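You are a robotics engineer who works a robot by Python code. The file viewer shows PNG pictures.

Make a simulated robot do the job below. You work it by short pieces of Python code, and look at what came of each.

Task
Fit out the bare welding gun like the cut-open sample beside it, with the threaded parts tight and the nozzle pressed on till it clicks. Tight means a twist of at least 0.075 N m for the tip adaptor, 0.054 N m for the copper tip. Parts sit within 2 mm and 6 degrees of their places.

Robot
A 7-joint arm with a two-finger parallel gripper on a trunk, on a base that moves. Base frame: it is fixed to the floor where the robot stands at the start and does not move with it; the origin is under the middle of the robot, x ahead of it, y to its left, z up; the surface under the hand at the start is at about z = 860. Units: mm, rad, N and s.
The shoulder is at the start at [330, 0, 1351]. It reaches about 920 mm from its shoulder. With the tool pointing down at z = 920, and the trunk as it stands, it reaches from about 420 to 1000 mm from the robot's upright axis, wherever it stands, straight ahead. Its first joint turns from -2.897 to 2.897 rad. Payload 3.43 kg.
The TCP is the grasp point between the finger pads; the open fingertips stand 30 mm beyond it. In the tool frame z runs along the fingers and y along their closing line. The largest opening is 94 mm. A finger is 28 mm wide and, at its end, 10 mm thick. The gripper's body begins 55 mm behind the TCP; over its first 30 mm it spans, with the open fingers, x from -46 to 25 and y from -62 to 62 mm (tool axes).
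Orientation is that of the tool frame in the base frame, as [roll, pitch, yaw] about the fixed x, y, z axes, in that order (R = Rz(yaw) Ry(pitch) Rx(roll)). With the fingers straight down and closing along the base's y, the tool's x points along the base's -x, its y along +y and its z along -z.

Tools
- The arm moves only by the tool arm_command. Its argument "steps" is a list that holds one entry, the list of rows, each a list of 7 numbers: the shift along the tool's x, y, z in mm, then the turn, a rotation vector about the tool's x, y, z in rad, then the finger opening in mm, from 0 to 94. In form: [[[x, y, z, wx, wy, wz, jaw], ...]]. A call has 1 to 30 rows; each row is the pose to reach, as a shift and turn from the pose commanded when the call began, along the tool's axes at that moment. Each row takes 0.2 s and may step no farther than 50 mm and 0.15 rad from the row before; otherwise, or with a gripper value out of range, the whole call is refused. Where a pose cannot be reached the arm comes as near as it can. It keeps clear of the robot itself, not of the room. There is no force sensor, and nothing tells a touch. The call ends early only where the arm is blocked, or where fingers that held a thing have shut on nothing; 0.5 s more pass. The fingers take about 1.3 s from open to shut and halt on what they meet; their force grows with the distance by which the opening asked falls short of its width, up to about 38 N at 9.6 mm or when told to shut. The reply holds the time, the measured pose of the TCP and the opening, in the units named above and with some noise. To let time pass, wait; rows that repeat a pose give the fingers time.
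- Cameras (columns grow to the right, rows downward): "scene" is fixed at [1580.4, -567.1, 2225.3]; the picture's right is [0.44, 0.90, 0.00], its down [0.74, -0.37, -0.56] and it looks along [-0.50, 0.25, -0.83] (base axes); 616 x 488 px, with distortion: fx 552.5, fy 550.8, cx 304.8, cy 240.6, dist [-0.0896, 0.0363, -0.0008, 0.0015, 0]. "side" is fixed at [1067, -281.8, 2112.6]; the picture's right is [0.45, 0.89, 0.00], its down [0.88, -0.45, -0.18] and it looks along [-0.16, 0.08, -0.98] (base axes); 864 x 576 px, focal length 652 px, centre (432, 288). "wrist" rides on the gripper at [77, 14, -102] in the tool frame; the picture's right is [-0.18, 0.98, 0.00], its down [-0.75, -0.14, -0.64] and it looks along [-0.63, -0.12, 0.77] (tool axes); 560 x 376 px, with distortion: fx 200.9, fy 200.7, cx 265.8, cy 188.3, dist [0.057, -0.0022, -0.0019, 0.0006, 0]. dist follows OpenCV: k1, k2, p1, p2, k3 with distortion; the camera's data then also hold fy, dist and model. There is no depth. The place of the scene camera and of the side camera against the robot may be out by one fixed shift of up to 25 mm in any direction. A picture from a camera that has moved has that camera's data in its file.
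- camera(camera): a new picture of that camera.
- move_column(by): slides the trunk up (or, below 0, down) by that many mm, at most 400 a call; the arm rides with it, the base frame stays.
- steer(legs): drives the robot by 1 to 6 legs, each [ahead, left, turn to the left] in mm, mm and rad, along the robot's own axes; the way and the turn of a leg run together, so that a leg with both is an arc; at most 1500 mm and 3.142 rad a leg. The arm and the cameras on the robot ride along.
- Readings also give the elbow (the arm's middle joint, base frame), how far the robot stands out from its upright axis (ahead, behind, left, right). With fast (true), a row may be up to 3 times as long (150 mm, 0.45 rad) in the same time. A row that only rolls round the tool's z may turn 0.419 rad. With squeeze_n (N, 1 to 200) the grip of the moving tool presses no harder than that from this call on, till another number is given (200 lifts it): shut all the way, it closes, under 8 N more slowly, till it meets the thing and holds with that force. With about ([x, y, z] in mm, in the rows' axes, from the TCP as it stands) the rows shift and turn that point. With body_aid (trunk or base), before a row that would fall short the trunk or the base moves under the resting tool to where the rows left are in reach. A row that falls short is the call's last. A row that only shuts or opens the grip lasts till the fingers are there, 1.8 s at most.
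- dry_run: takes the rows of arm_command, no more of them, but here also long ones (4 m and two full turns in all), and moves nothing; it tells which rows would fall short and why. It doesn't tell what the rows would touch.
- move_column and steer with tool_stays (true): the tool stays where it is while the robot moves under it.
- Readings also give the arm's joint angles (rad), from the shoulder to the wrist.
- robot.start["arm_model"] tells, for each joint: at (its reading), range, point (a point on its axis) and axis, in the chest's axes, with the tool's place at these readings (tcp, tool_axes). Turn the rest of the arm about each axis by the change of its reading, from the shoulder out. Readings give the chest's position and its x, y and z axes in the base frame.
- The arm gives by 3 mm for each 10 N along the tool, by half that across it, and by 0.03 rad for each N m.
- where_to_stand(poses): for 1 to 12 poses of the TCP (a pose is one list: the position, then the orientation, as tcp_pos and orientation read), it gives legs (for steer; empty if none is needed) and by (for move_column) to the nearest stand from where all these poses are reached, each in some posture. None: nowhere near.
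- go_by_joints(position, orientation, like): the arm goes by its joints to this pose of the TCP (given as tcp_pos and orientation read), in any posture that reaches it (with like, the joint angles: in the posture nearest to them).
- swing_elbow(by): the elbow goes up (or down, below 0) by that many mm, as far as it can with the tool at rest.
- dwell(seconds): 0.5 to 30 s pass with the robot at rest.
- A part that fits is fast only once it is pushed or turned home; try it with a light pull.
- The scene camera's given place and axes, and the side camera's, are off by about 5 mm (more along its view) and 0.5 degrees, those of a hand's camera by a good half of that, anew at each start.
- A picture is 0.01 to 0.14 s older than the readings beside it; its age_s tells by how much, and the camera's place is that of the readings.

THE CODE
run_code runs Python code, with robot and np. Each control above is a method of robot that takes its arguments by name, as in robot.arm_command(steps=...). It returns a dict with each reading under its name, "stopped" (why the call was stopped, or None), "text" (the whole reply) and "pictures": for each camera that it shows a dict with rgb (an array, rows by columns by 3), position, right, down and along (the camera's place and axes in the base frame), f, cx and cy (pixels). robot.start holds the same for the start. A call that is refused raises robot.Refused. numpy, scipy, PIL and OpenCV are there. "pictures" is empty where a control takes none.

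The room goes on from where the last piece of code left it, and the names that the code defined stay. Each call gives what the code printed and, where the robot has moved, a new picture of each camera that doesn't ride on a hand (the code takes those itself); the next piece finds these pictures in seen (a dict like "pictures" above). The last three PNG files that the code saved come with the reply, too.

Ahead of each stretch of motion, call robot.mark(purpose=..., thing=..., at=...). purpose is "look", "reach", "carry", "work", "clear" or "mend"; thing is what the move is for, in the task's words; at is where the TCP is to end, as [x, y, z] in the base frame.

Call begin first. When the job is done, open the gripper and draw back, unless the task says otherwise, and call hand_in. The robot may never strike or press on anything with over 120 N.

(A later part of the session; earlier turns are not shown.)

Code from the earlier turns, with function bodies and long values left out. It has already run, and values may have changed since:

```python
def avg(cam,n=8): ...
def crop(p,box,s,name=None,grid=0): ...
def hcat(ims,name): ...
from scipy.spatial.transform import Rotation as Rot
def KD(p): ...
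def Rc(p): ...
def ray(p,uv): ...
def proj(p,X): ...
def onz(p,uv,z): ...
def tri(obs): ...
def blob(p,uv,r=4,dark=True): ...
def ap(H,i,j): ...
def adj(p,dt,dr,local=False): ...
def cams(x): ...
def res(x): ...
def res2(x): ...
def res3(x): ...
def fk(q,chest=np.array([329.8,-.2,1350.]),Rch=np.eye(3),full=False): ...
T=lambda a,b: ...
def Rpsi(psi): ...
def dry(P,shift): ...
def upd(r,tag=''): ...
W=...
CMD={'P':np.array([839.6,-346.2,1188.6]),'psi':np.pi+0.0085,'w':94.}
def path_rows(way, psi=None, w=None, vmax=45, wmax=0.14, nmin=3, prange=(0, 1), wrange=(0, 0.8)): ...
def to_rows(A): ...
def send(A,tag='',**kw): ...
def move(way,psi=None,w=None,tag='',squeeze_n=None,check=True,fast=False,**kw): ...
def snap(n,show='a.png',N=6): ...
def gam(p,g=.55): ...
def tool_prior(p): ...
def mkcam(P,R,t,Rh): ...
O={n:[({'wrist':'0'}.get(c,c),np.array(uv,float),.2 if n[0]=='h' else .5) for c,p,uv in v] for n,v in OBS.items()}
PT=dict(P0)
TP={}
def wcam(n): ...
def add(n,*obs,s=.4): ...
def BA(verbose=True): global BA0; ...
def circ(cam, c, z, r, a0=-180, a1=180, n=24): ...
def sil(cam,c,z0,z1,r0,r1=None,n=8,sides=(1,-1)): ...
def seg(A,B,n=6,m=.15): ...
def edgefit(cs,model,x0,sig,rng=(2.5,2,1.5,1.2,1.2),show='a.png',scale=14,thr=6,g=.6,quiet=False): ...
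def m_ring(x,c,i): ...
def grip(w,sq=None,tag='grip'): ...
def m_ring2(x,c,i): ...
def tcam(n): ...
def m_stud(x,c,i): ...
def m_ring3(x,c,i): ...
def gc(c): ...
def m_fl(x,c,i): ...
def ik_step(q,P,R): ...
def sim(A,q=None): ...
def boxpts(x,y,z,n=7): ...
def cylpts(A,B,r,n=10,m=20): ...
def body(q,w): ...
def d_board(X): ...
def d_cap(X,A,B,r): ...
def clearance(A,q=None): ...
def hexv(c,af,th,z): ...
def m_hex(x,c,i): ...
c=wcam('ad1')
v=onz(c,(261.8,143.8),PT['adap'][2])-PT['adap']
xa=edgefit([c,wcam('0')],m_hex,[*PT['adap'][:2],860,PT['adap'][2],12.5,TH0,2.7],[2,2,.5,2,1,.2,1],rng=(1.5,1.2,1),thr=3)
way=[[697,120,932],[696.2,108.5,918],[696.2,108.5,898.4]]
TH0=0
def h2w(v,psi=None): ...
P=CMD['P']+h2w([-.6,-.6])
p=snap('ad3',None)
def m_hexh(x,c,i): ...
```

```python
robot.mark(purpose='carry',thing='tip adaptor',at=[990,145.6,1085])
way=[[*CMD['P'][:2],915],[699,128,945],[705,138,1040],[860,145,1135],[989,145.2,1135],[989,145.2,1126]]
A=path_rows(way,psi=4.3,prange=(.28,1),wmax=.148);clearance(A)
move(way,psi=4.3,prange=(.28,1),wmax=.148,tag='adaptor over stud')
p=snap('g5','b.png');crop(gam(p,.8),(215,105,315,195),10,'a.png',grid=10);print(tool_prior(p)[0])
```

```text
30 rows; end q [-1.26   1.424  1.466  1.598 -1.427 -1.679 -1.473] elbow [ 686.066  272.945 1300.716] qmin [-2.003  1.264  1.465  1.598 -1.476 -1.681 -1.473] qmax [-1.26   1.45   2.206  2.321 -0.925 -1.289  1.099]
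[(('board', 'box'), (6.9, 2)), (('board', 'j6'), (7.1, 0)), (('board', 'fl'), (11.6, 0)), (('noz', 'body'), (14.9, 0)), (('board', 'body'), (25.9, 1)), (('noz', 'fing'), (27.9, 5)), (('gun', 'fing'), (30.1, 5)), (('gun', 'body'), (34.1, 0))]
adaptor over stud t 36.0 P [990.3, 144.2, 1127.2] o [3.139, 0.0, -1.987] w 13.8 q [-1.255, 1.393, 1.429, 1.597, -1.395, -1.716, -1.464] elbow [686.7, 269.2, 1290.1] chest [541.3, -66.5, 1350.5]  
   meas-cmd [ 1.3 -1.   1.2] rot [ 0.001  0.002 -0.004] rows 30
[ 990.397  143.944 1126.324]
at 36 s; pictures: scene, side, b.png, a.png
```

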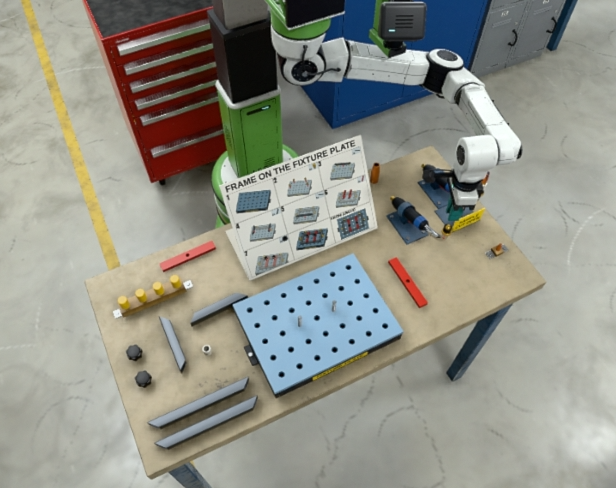

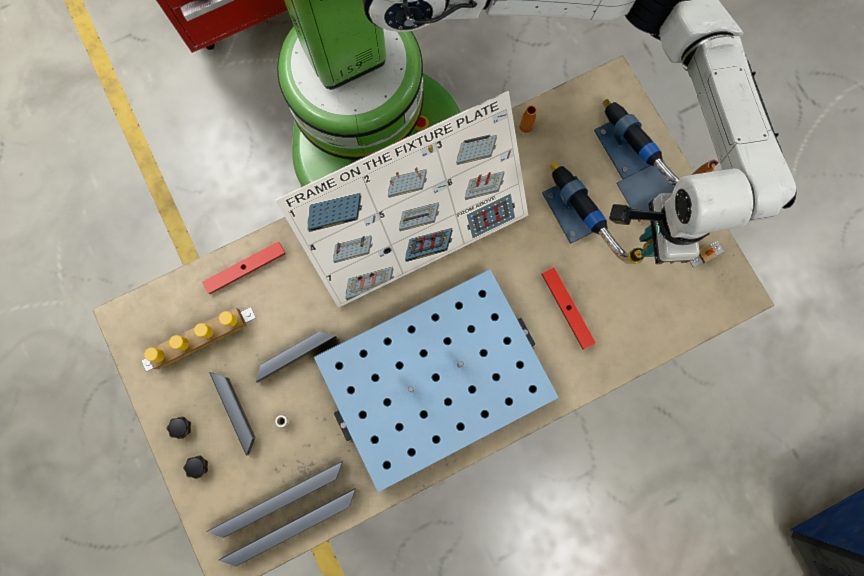

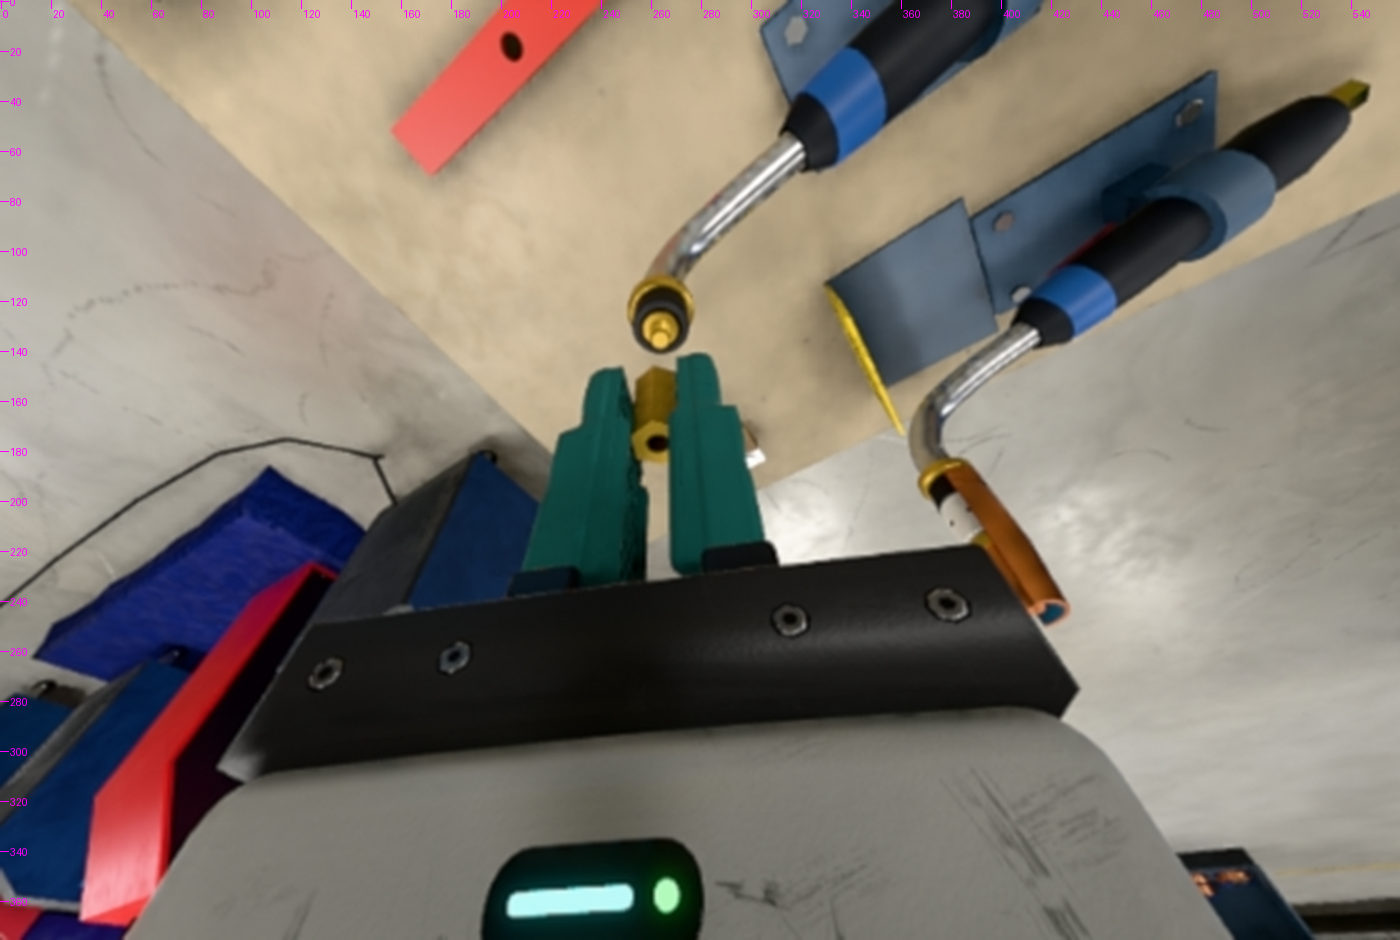

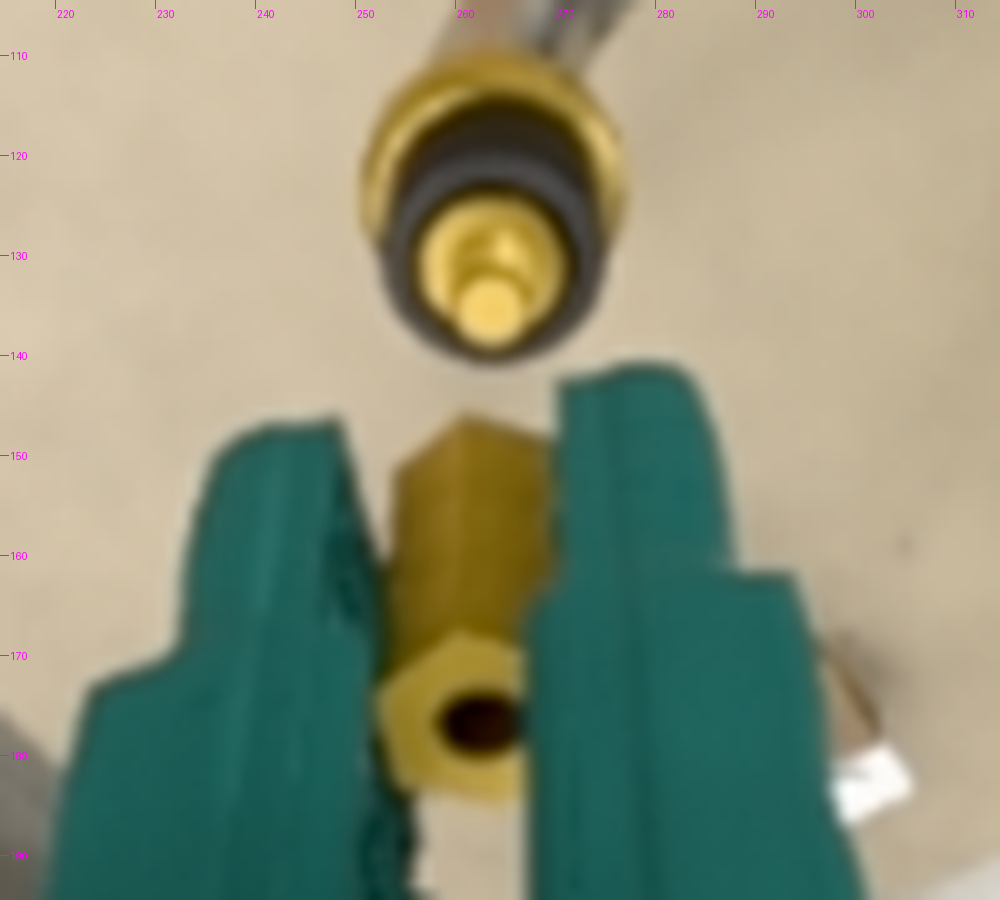

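```python
def disc(c,X,r,show=None,rng=(1.5,1.2,1),a=(-180,180),sr=.5):
    x=edgefit([c],lambda x,c,i:circ(c,x,x[2],x[3],*a),[*X,r],[2,2,.01,sr],rng=rng,thr=3,show=show,quiet=True);return proj(c,x[:3]),x
c=wcam('g5');u,x=disc(c,onz(c,(263.6,135.5),1052.3),3.4);print(u,x,x[:2]-tool_prior(W['g5'])[0][:2])
add('stud',('g5',u),s=.15);add('red2',('g5',blob(c,(204.2,18.2),9)));add('bolt1',('g5',(318,11.8)));add('bolt3',('g5',(401,88)))
xy=CMD['P'][:2]+x[:2]-tool_prior(W['g5'])[0][:2]
move([[*xy,1113]],psi=5.65,wmax=.148,tag='wound back')
p=snap('g6','b.png');crop(gam(p,.8),(215,105,315,195),10,'a.png',grid=10);print(tool_prior(p)[0])
```

```text
[263.59  135.761] [ 990.708  145.011 1052.3      3.069] [0.311 1.067]
wound back t 38.4 P [990.5, 147.9, 1114.0] o [-3.141, 0.001, -0.636] w 13.8 q [-1.246, 1.3, 1.356, 1.592, -1.299, -1.784, -2.787] elbow [686.5, 260.7, 1259.8] chest [540.7, -66.3, 1350.7]  
   meas-cmd [1.189 1.633 1.   ] rot [ 0.001  0.    -0.003] rows 11
[ 990.997  147.985 1113.899]
at 38 s; pictures: scene, side, b.png, a.png
```

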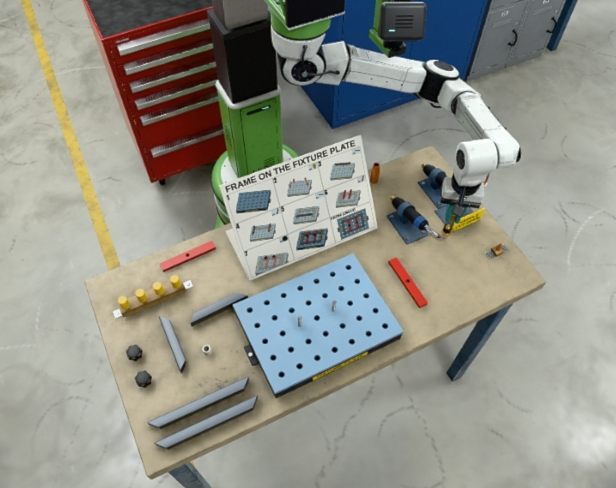

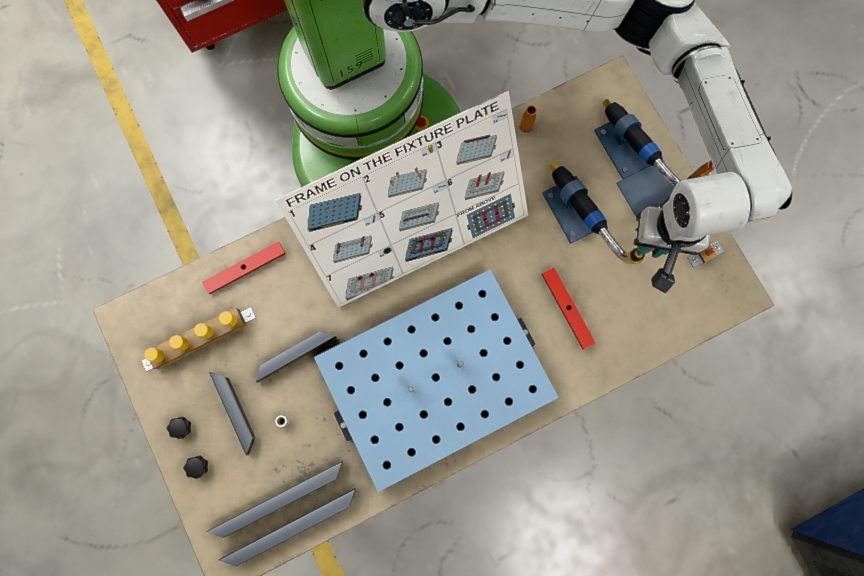

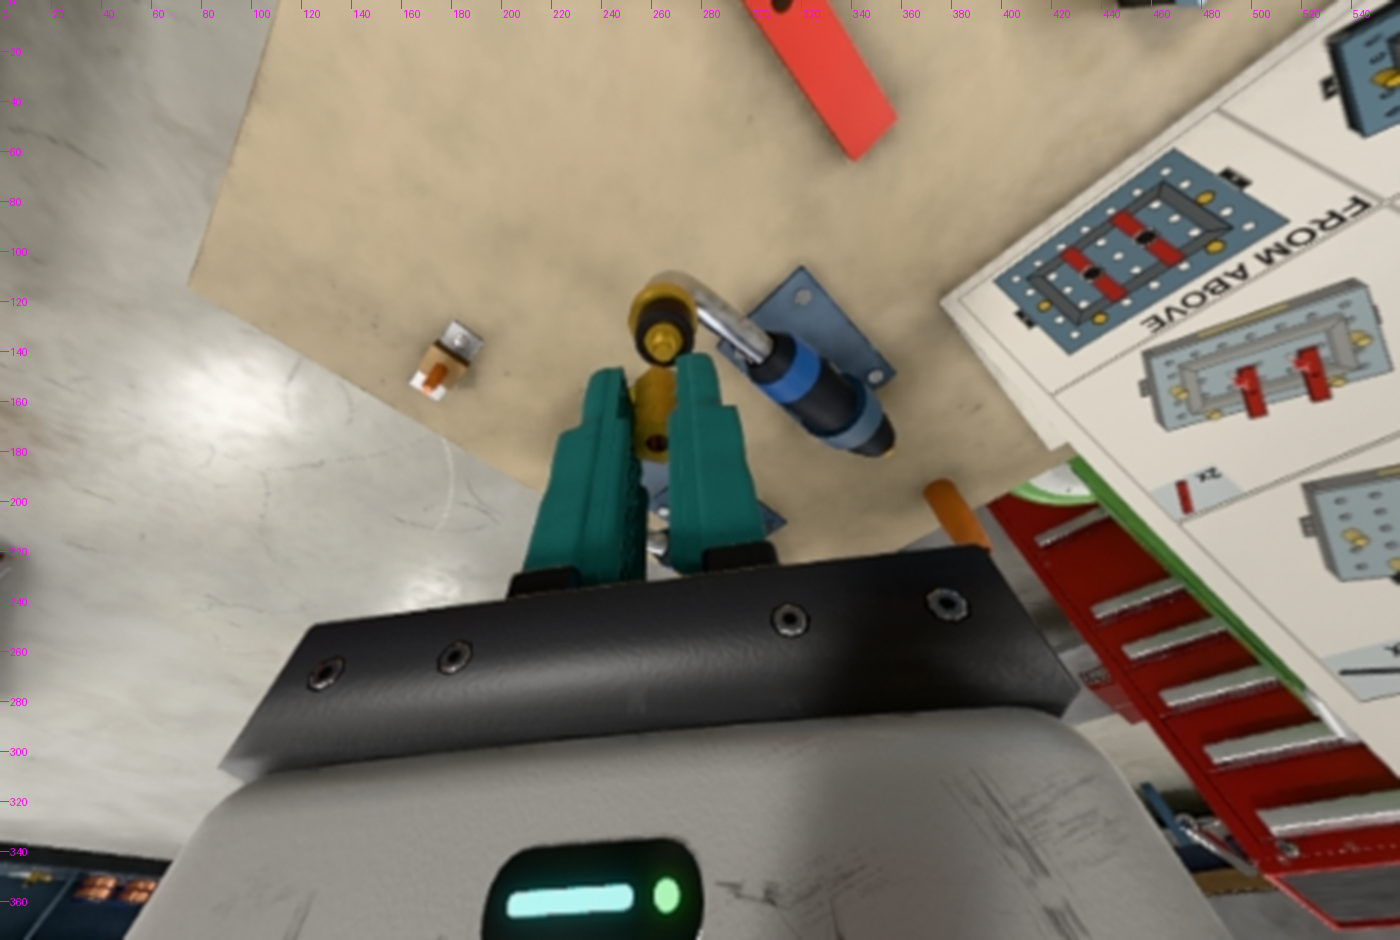

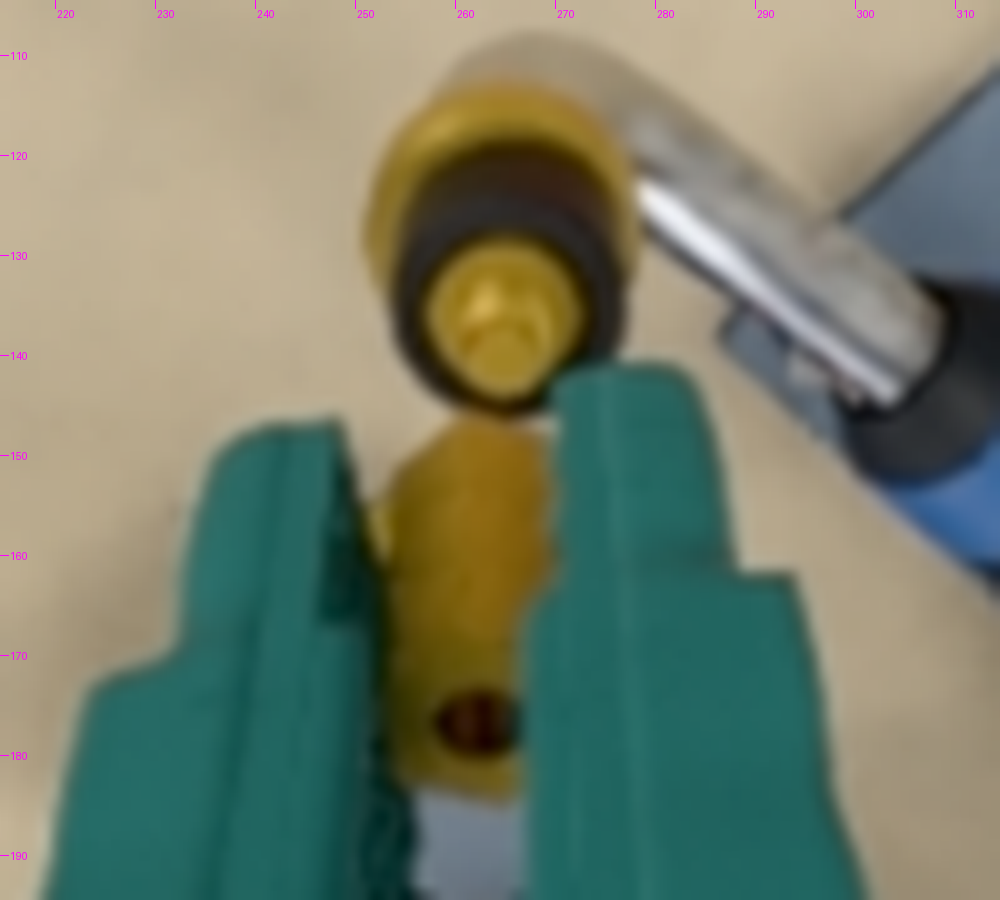

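```python
c=wcam('g6')
add('stud',('g6',(264.9,140.7)),s=.3);add('bolt1',('g6',(321,118.4)));add('bolt2',('g6',(350,150.4)));add('knob1',('g6',blob(c,(457.8,94.2),5)));add('knob2',('g6',blob(c,(436.6,108.7),5)));add('y1',('g6',(417.6,121.7)));add('y2',('g6',(439.4,127)));add('tip',('g6',(171.3,153.5)),s=.6)
for n,uv in (('g3',(262.1,170.8)),('g4',(261.2,179)),('g5',(263.6,131.2)),('g6',(265,136))):
    c=wcam(n);u,x=disc(c,onz(c,uv,1042),6.6,a=(-125,125));print(n,u,x);add('boss',(n,u),s=.2)
BA(False);print(PT['stud'],PT['boss'],[(n,TP[n][0]-W[n]['cmd']) for n in('g1','g2','g3','g4','g5','g6')])
def m_gun(x,c,i):
    cx,cy,zfb,rf,zf,ro,zr,rb,zb=x
    return np.concatenate([circ(c,x,zfb,rf,-70,70,18),circ(c,x,zf,ro,-70,70,18),circ(c,x,zr,ro,-150,-90,8),circ(c,x,zr,ro,90,120,4),circ(c,x,zb,rb,-125,125,18)])
xg=edgefit([wcam(n) for n in('g4','g5','g6')],m_gun,[*PT['stud'][:2],1023,13.3,1029,11,1042,6.6,1042],[2]*9,rng=(1.5,1.2,1),thr=3,scale=11)
xh=edgefit([tcam('g5'),tcam('g6')],m_hexh,[0,0,-39.4,30.1,13.05,0,3,0,0],[3,3,.3,.05,.1,.05,.2,1,1],rng=(1.5,1.2,1),thr=3,show=None)
Pg,Rg=TP['g6'];bw=Pg+Rg@Rpsi(0).T@xh[:3];print('bottom',bw,'offset',PT['stud'][:2]-bw[:2])
```

```text
g3 [262.146 171.362] [ 990.386  146.78  1042.       6.642]
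g4 [261.175 179.308] [ 990.972  145.585 1042.       6.672]
g5 [263.708 131.313] [ 990.841  145.329 1042.       6.742]
g6 [264.874 136.141] [ 989.51   147.365 1042.       6.753]
cost 4238.916426512684 {'pri': 0.77, 'pose': 22.6, '0': 1.02, 'a': 0.54, 'ad1': 0.5, 'g1': 0.64, 'g2': 0.21, 'g3': 12.1, 'g4': 112.36, 'g5': 32.57, 'g6': 127.05, 'ring1': 0.36, 'ring2': 0.26, 'ring3': 0.37, 'side': 0.51, 'scene': 0.42, 'fing': 1.31, 'pl': 0.44}
he t [ 76.991  16.507 -99.706] sd [0.206 0.687 0.979] rot [9.592 0.651 5.862] [1.327 1.111 1.04 ] finger [-0.606  0.478 -0.799]
[ 990.046  145.468 1053.254] [-350221.145 -896182.463 2147319.523] [('g1', array([ 1.72 ,  1.557, -0.389])), ('g2', array([ 1.498, -0.111, -0.023])), ('g3', array([1.411, 1.583, 0.53 ])), ('g4', array([ 1.717, -0.312,  1.405])), ('g5', array([ 1.391, -0.482, -0.325])), ('g6', array([0.89 , 0.844, 1.55 ]))]
fit [ 989.673  145.392 1024.469   13.343 1029.457   10.736 1043.106    6.568 1044.667] sd [0.041 0.043 0.4   0.119 0.253 0.088 0.348 0.05  0.153] rms px 0.3 used [(64, 66), (65, 66), (62, 66)]
fit [ -0.566  -0.141 -39.399  30.1    13.053   0.014   2.983  -0.038   0.199] sd [0.178 0.106 0.291 0.05  0.077 0.026 0.052 0.112 0.121] rms px 0.21 used [(35, 36), (31, 36)]
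bottom [ 989.896  147.345 1075.148] offset [ 0.149 -1.877]
at 38 s; pictures: a.png
```

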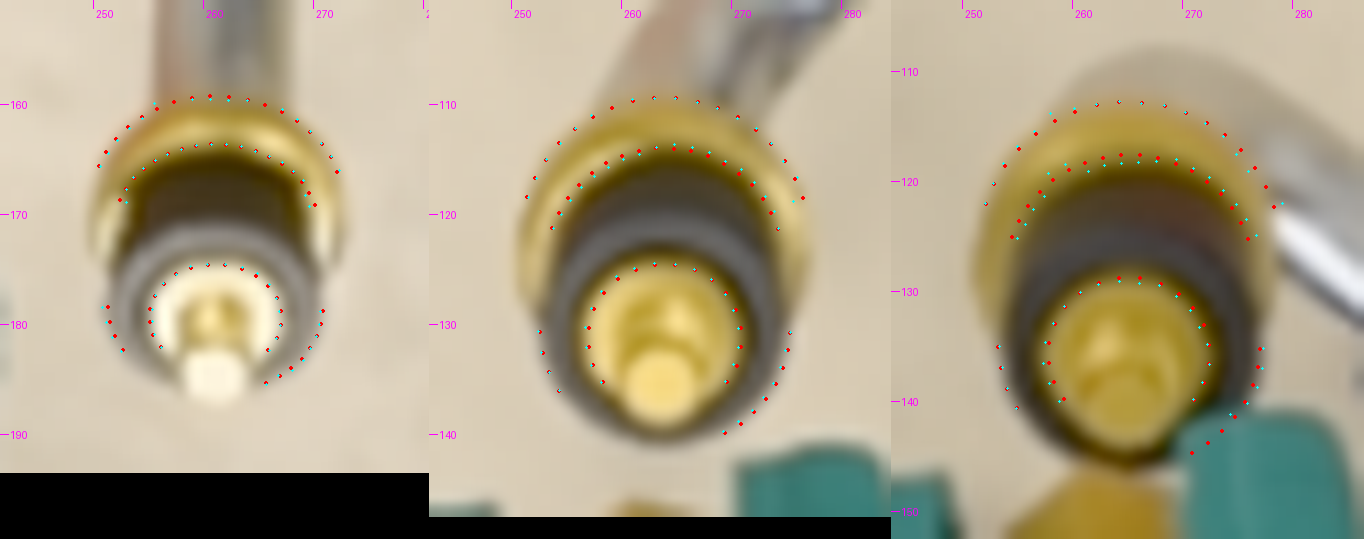

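```python
PT['boss']=np.array([990.1,145.6,1043.5])
BA(False);print(PT['stud'],PT['boss'],[(n,TP[n][0]-W[n]['cmd']) for n in('g1','g2','g3','g4','g5','g6')])
xg=edgefit([wcam(n) for n in('g4','g5','g6')],m_gun,[*PT['stud'][:2],1023,13.3,1029,11,1042,6.6,1043.5],[2]*9,rng=(1.5,1.2,1),thr=3,scale=11)
xh=edgefit([tcam('g5'),tcam('g6')],m_hexh,[0,0,-39.4,30.1,13.05,0,3,0,0],[3,3,.3,.05,.1,.05,.2,1,1],rng=(1.5,1.2,1),thr=3,show=None)
Pg,Rg=TP['g6'];bw=Pg+Rg@Rpsi(0).T@xh[:3];print('bottom',bw,'offset',PT['stud'][:2]-bw[:2])
```

```text
cost 46.70436296476535 {'pri': 0.66, 'pose': 0.51, '0': 0.4, 'a': 0.35, 'ad1': 0.22, 'g1': 0.49, 'g2': 0.2, 'g3': 0.52, 'g4': 0.25, 'g5': 0.46, 'g6': 0.77, 'ring1': 0.28, 'ring2': 0.24, 'ring3': 0.38, 'side': 0.36, 'scene': 0.33, 'fing': 0.94, 'pl': 0.1}
he t [ 79.285  16.768 -99.817] sd [0.19  0.643 0.899] rot [-0.196  1.655  3.774] [1.029 0.996 0.95 ] finger [-0.3    0.93  -0.209]
[ 990.176  145.682 1052.265] [ 990.114  145.724 1043.348] [('g1', array([ 1.615,  1.341, -0.019])), ('g2', array([ 1.51 , -0.073, -0.004])), ('g3', array([1.442, 0.635, 0.202])), ('g4', array([ 0.874, -0.063,  1.096])), ('g5', array([ 0.971, -0.607,  0.433])), ('g6', array([1.779, 0.756, 0.659]))]
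fit [ 989.965  145.589 1023.225   13.449 1028.352   10.851 1042.113    6.685 1043.445] sd [0.043 0.042 0.393 0.125 0.25  0.094 0.351 0.047 0.148] rms px 0.3 used [(65, 66), (64, 66), (62, 66)]
fit [ -0.077  -0.175 -39.337  30.101  13.126   0.009   3.013   0.089   0.182] sd [0.192 0.108 0.303 0.05  0.092 0.026 0.053 0.116 0.124] rms px 0.17 used [(34, 36), (30, 36)]
bottom [ 990.863  146.999 1074.323] offset [-0.687 -1.316]
at 38 s; pictures: a.png
```

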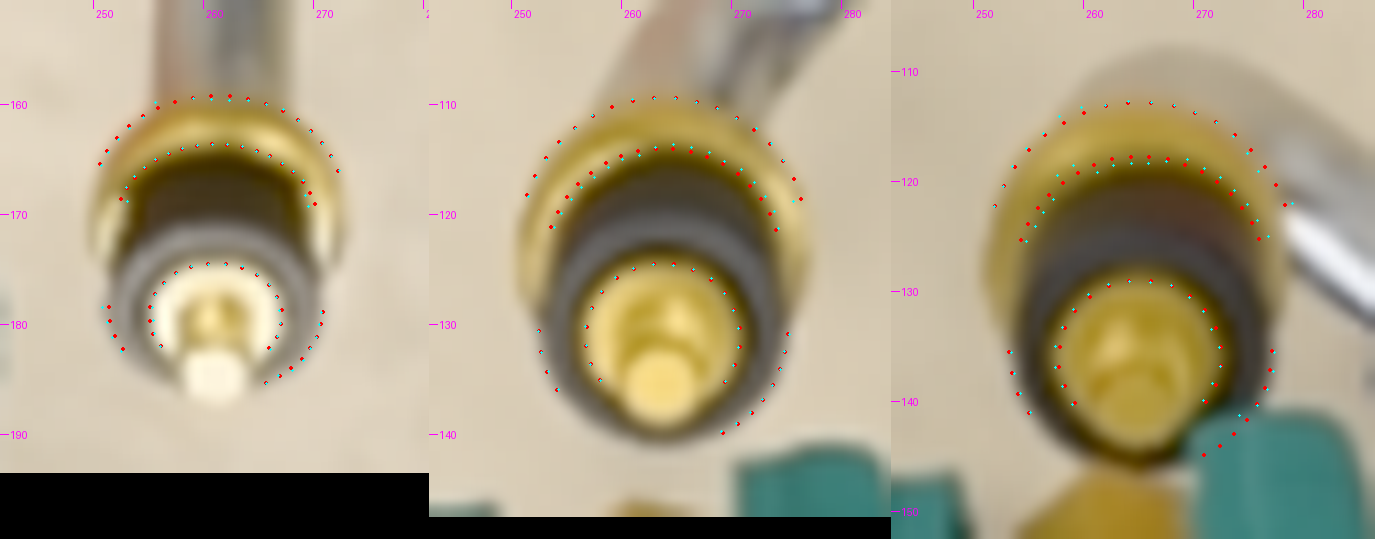

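```python
G=np.array([990.1,145.66])
def loc(n,model,show='a.png',sig=(1,1,.4),rng=(2,1.5,1)):
    # returns the TCP place corrected by the seen place of the gun
    TP.pop(n,None);c=wcam(n)
    d=edgefit([c],lambda x,c,i:model(c)+x,[0,0,0],sig,rng=rng,thr=3,show=show,quiet=True)
    P=tool_prior(W[n])[0]-d;print(n,'TCP',P,'vs readings',-d,'vs cmd',P-W[n]['cmd'],'off axis',P[:2]-G);return P
mg1=lambda c:np.concatenate([circ(c,xg,xg[2],xg[3],-60,60,18),circ(c,xg,xg[4],xg[5],-50,50,8),circ(c,xg,xg[8],xg[7],-30,30,8)])
loc('g6',mg1,None);loc('g5',mg1,None)
move([[988.6,145.3,1104],[988.6,145.3,1093.4]],vmax=8,tag='just above')
p=snap('g7',None);crop(gam(p,.8),(215,105,315,195),10,'b.png',grid=10)
P=loc('g7',mg1)
```

```text
g6 TCP [ 991.011  146.887 1113.806] vs readings [ 0.015 -1.098 -0.093] vs cmd [1.7   0.62  0.806] off axis [0.911 1.227]
g5 TCP [ 990.226  144.502 1126.355] vs readings [-0.17   0.559  0.03 ] vs cmd [ 1.226 -0.698  0.355] off axis [ 0.126 -1.158]
just above t 39.5 P [991.1, 146.6, 1093.6] o [-3.139, 0.001, -0.638] w 13.8 q [-1.251, 1.281, 1.393, 1.588, -1.279, -1.747, -2.782] elbow [689.4, 262.4, 1252.1] chest [541.1, -66.7, 1351.0]  
   meas-cmd [2.5 1.3 0.2] rot [ 0.003 -0.001 -0.005] rows 4
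g7 TCP [ 990.95   145.821 1093.603] vs readings [-0.848 -0.702  0.005] vs cmd [2.35  0.521 0.203] off axis [0.85  0.161]
at 40 s; pictures: scene, side, b.png, a.png
```

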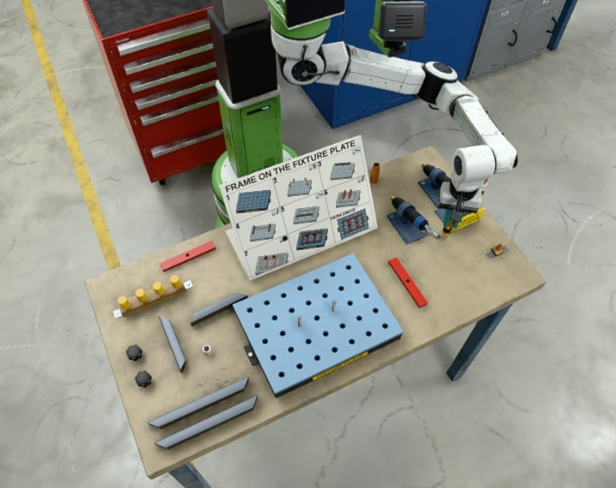

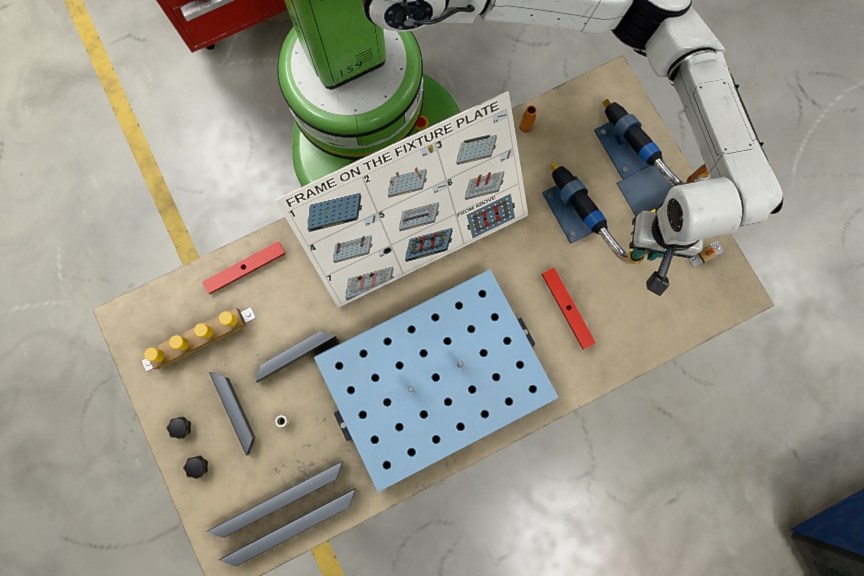

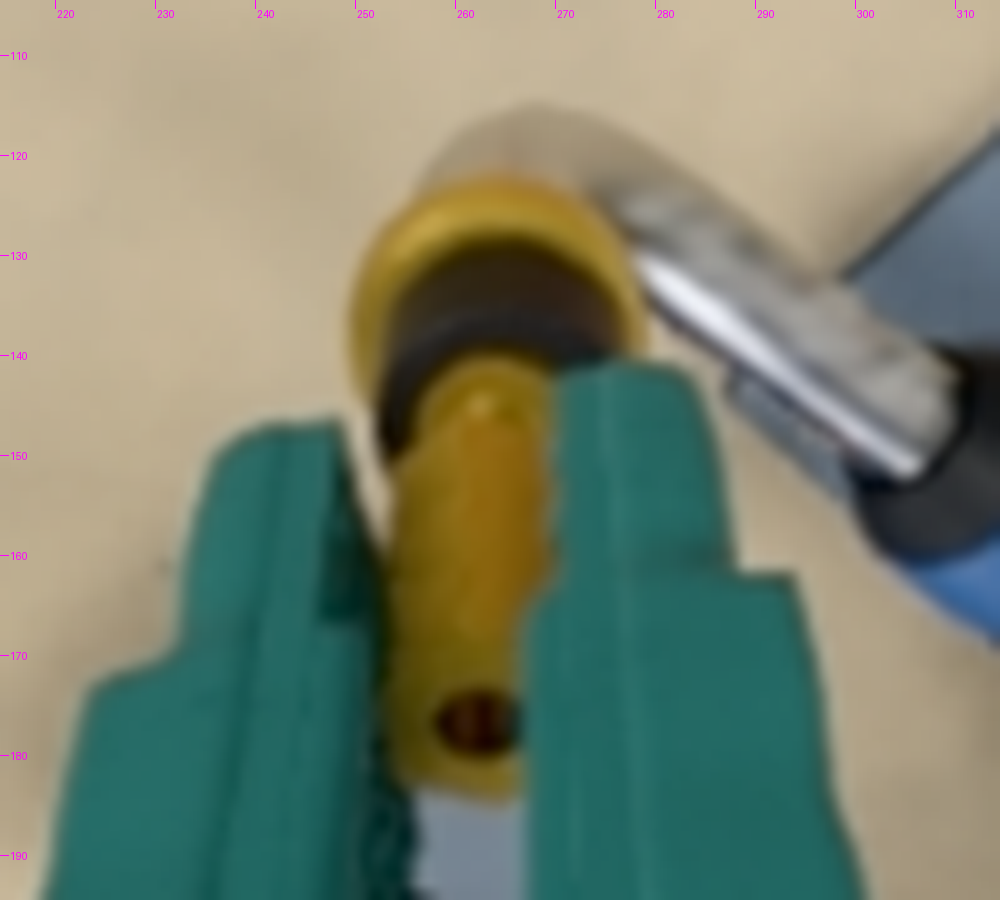

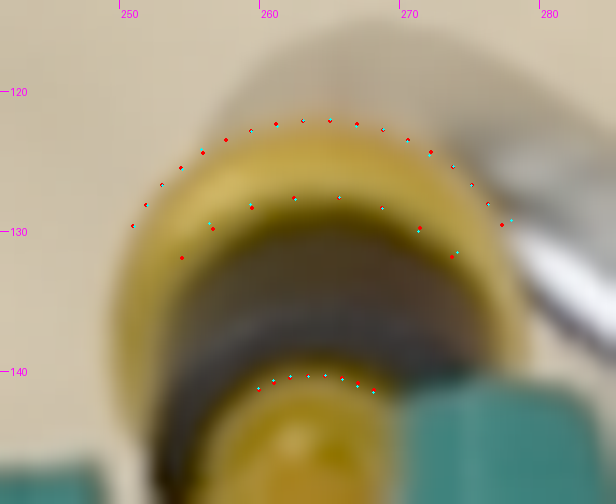

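```python
xy=CMD['P'][:2]+[-.75,-.2]
send(np.array([[*xy,z,CMD['psi'],CMD['w']] for z in (1093,1092,1090.5,1089,1087.6)]),'set on')
def adchk(n,show=True):
    p=snap(n,None)
    if show:crop(gam(p,.8),(215,105,315,195),10,'b.png',grid=10)
    P=loc(n,mg2,None)
    u,x=disc(tcam(n),[0,0,-9.2],3,a=(-30,210),sr=.1,rng=(2.5,2,1.5,1));o,d=ray(tcam(n),u);print('  top hole px',u,'in hand if on axis: z',(o+d*(0-o[0])/d[0]))
    return P
mg2=lambda c:np.concatenate([circ(c,xg,xg[2],xg[3],-55,75,20)])
u,x=disc(tcam('g7'),[0,0,-9.2],3,a=(-30,210),sr=.1);print(u)
P=adchk('g8')
```

```text
set on t 40.8 P [989.0, 145.4, 1087.5] o [-3.137, 0.001, -0.636] w 13.5 q [-1.255, 1.272, 1.398, 1.593, -1.267, -1.744, -2.784] elbow [682.0, 262.0, 1250.8] chest [541.2, -66.4, 1351.0]  
   meas-cmd [ 1.15  0.3  -0.1 ] rot [ 0.004 -0.002 -0.003] rows 5
[262.577 176.989]
g8 TCP [ 989.872  145.648 1088.468] vs readings [-0.202 -0.389 -0.023] vs cmd [2.022 0.548 0.868] off axis [-0.228 -0.012]
  top hole px [262.987 176.764] in hand if on axis: z [ 0.    -0.262 -9.377]
at 41 s; pictures: scene, side, b.png
```

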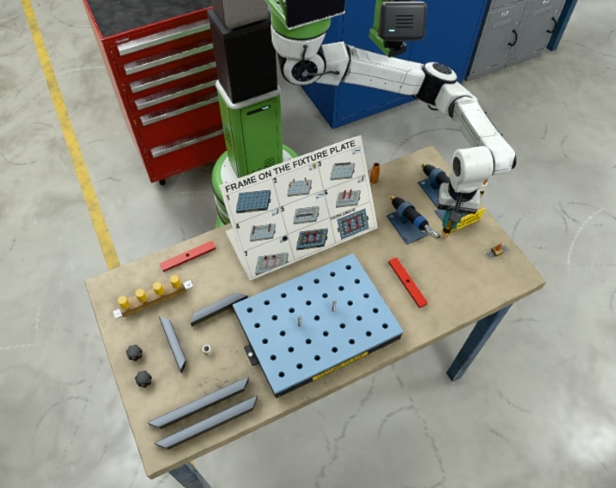

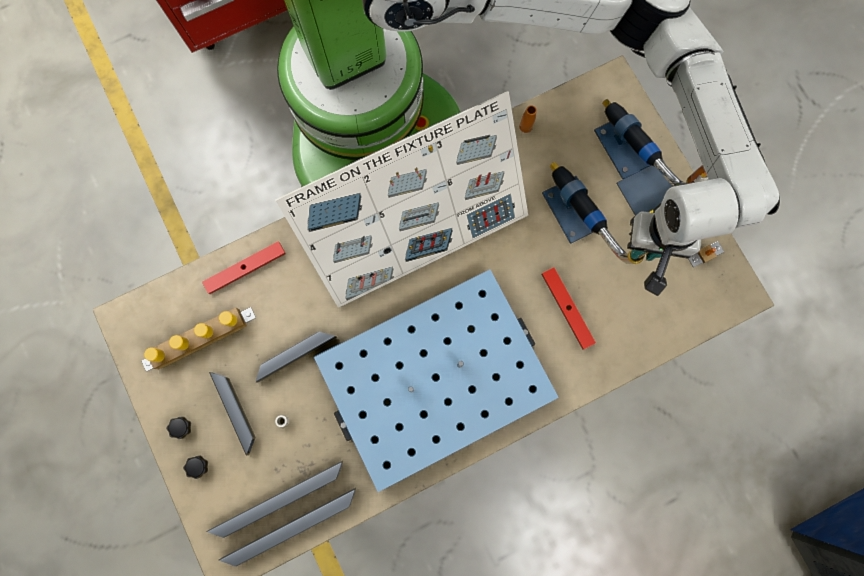

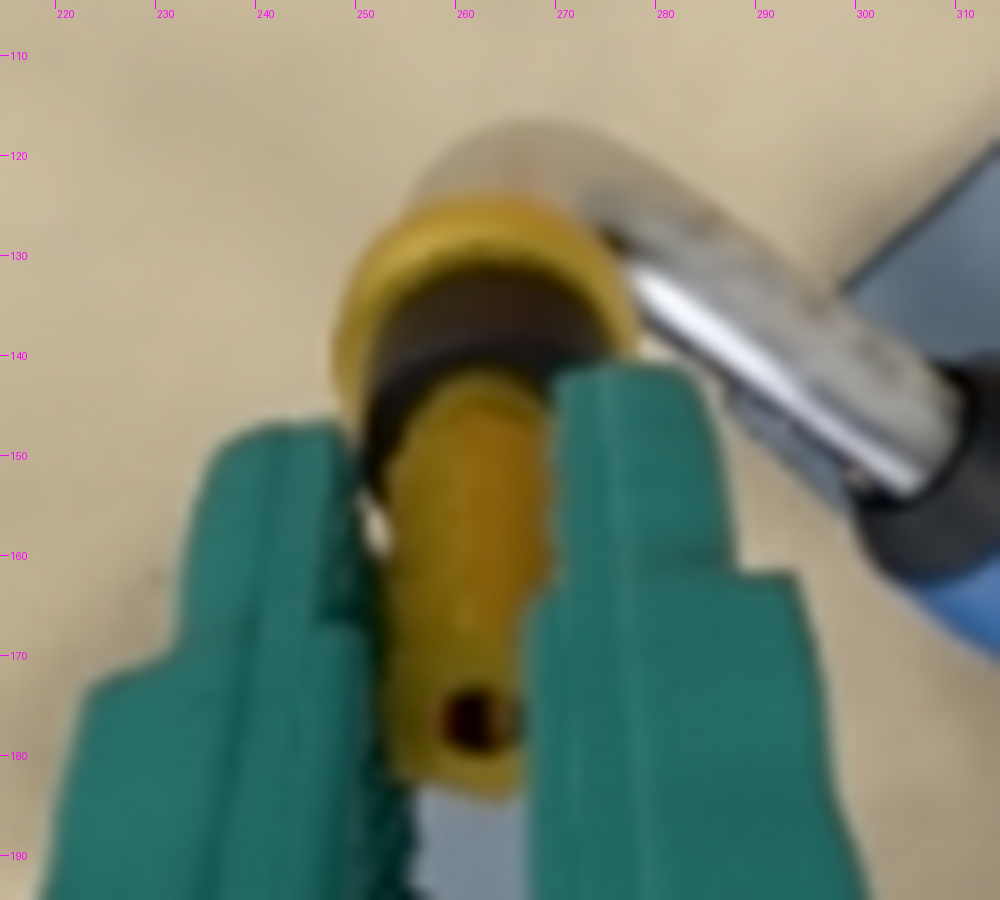

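```python
xy=CMD['P'][:2]+[.2,0]
send(np.array([[*xy,z,CMD['psi'],CMD['w']] for z in (1086.5,1085.4,1084.3)]),'set on')
P=adchk('g9')
```

```text
set on t 41.7 P [988.5, 146.2, 1087.6] o [-3.137, 0.0, -0.638] w 13.5 q [-1.258, 1.271, 1.398, 1.593, -1.265, -1.74, -2.78] elbow [683.6, 262.9, 1248.5] chest [541.0, -66.8, 1351.1]  
   meas-cmd [0.45 1.1  3.3 ] rot [ 0.004 -0.003 -0.005] rows 3
g9 TCP [ 989.726  145.746 1087.669] vs readings [ 0.348 -0.464 -0.031] vs cmd [1.676 0.646 3.369] off axis [-0.374  0.086]
  top hole px [262.501 177.099] in hand if on axis: z [ 0.     0.07  -9.082]
at 42 s; pictures: scene, side, b.png
```

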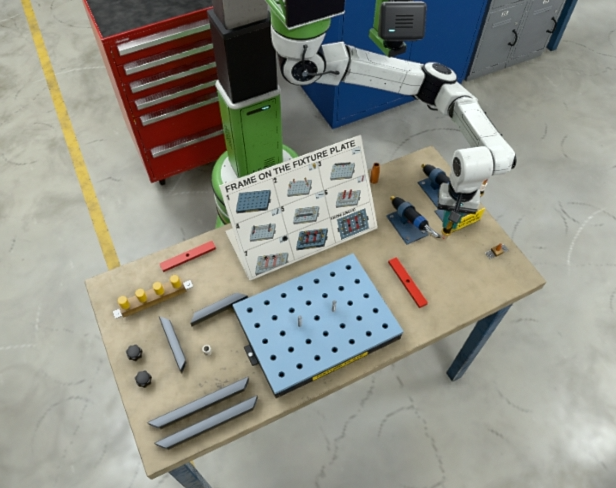

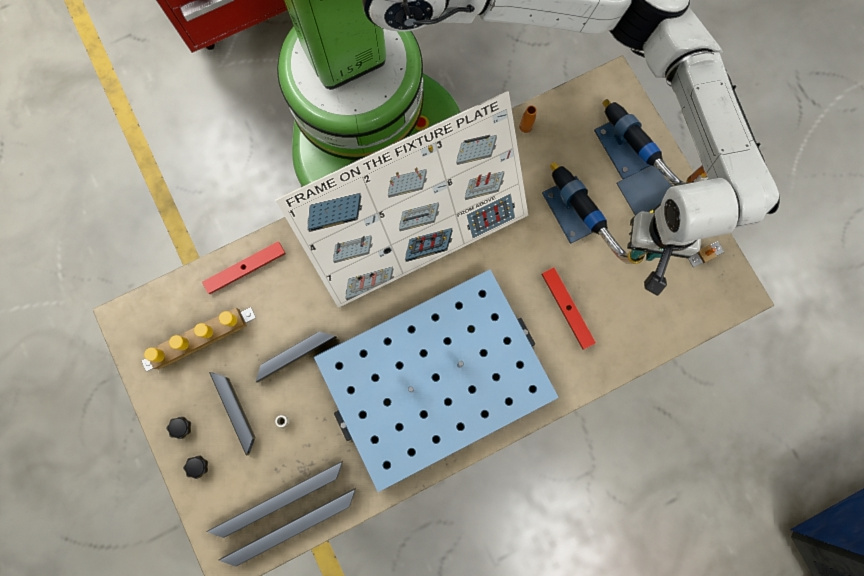

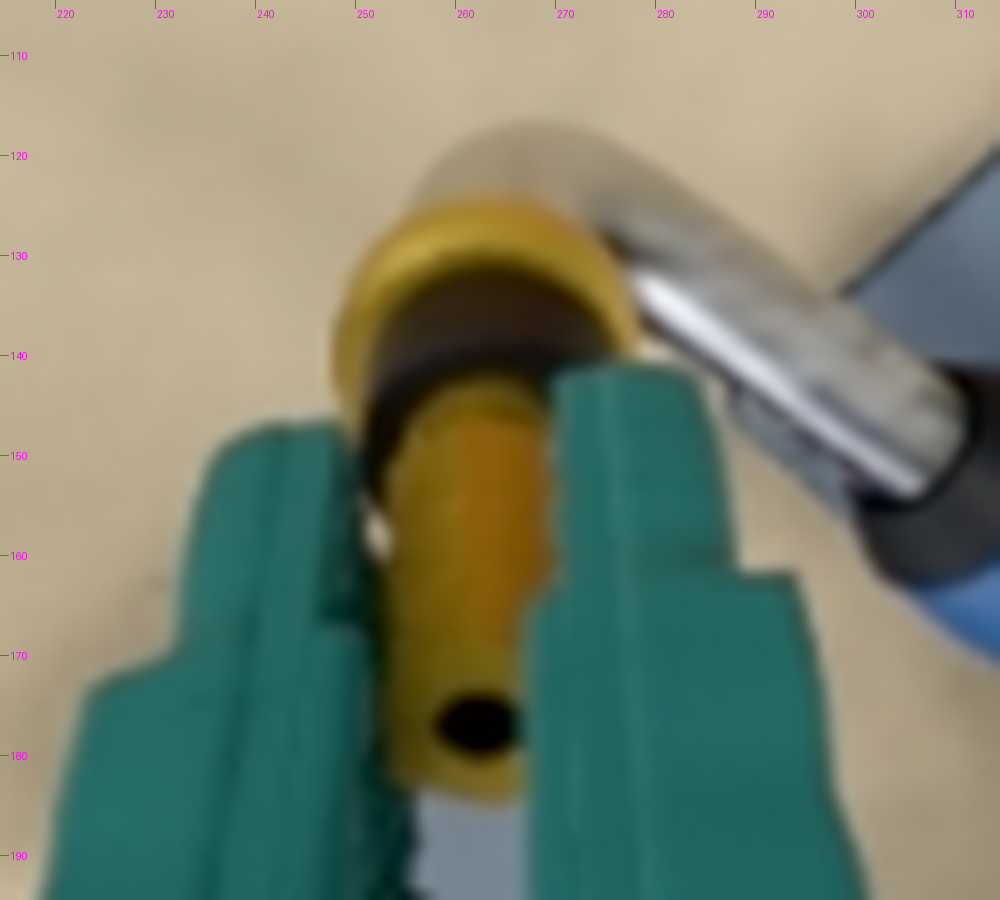

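```python
def roll_rows(psi0,psi1,P,w,step=.40):
    for n in range(2,60):
        t=np.arange(1,n+1)/n;a=min(.3,1.5/n);v=1/(1-a)
        s=np.where(t<a,v*t*t/(2*a),np.where(t>1-a,1-v*(1-t)**2/(2*a),v*(t-a/2)))
        ps=psi0+(psi1-psi0)*s
        if np.abs(np.diff(np.r_[psi0,ps])).max()<=step:break
    return np.array([[*P,a,w] for a in ps])
robot.mark(purpose='work',thing='tip adaptor',at=[990,145.6,1083])
A=roll_rows(CMD['psi'],0.1,CMD['P'],9,.36)
print(robot.dry_run(steps=[to_rows(A)])['text']);clearance(A)
send(A,'screw 1',squeeze_n=12)
P=adchk('g10');crop(W['g10'],(0,0,560,376),2.5,'a.png',grid=20)
```

```text
every row is in reach
17 rows; end q [-1.262  1.498  1.659  1.587 -1.496 -1.484  2.718] elbow [ 686.265  275.214 1320.609] qmin [-1.267  1.273  1.412  1.587 -1.496 -1.73  -2.668] qmax [-1.262  1.498  1.659  1.595 -1.273 -1.484  2.718]
[(('stud', 'fing'), (1.4, 0))]
screw 1 t 45.5 P [989.6, 145.6, 1085.9] o [-3.14, -0.005, 0.101] w 13.7 q [-1.267, 1.433, 1.585, 1.59, -1.428, -1.553, 2.726] elbow [683.8, 275.0, 1301.8] chest [541.1, -66.7, 1351.3]  
   meas-cmd [1.55 0.5  1.6 ] rot [ 0.002 -0.005  0.001] rows 17
g10 TCP [ 989.618  145.481 1085.53 ] vs readings [ 0.158 -1.022 -0.057] vs cmd [1.568 0.381 1.23 ] off axis [-0.482 -0.179]
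  top hole px [262.195 177.836] in hand if on axis: z [ 0.     0.272 -8.306]
at 45 s; pictures: scene, side, b.png, a.png
```

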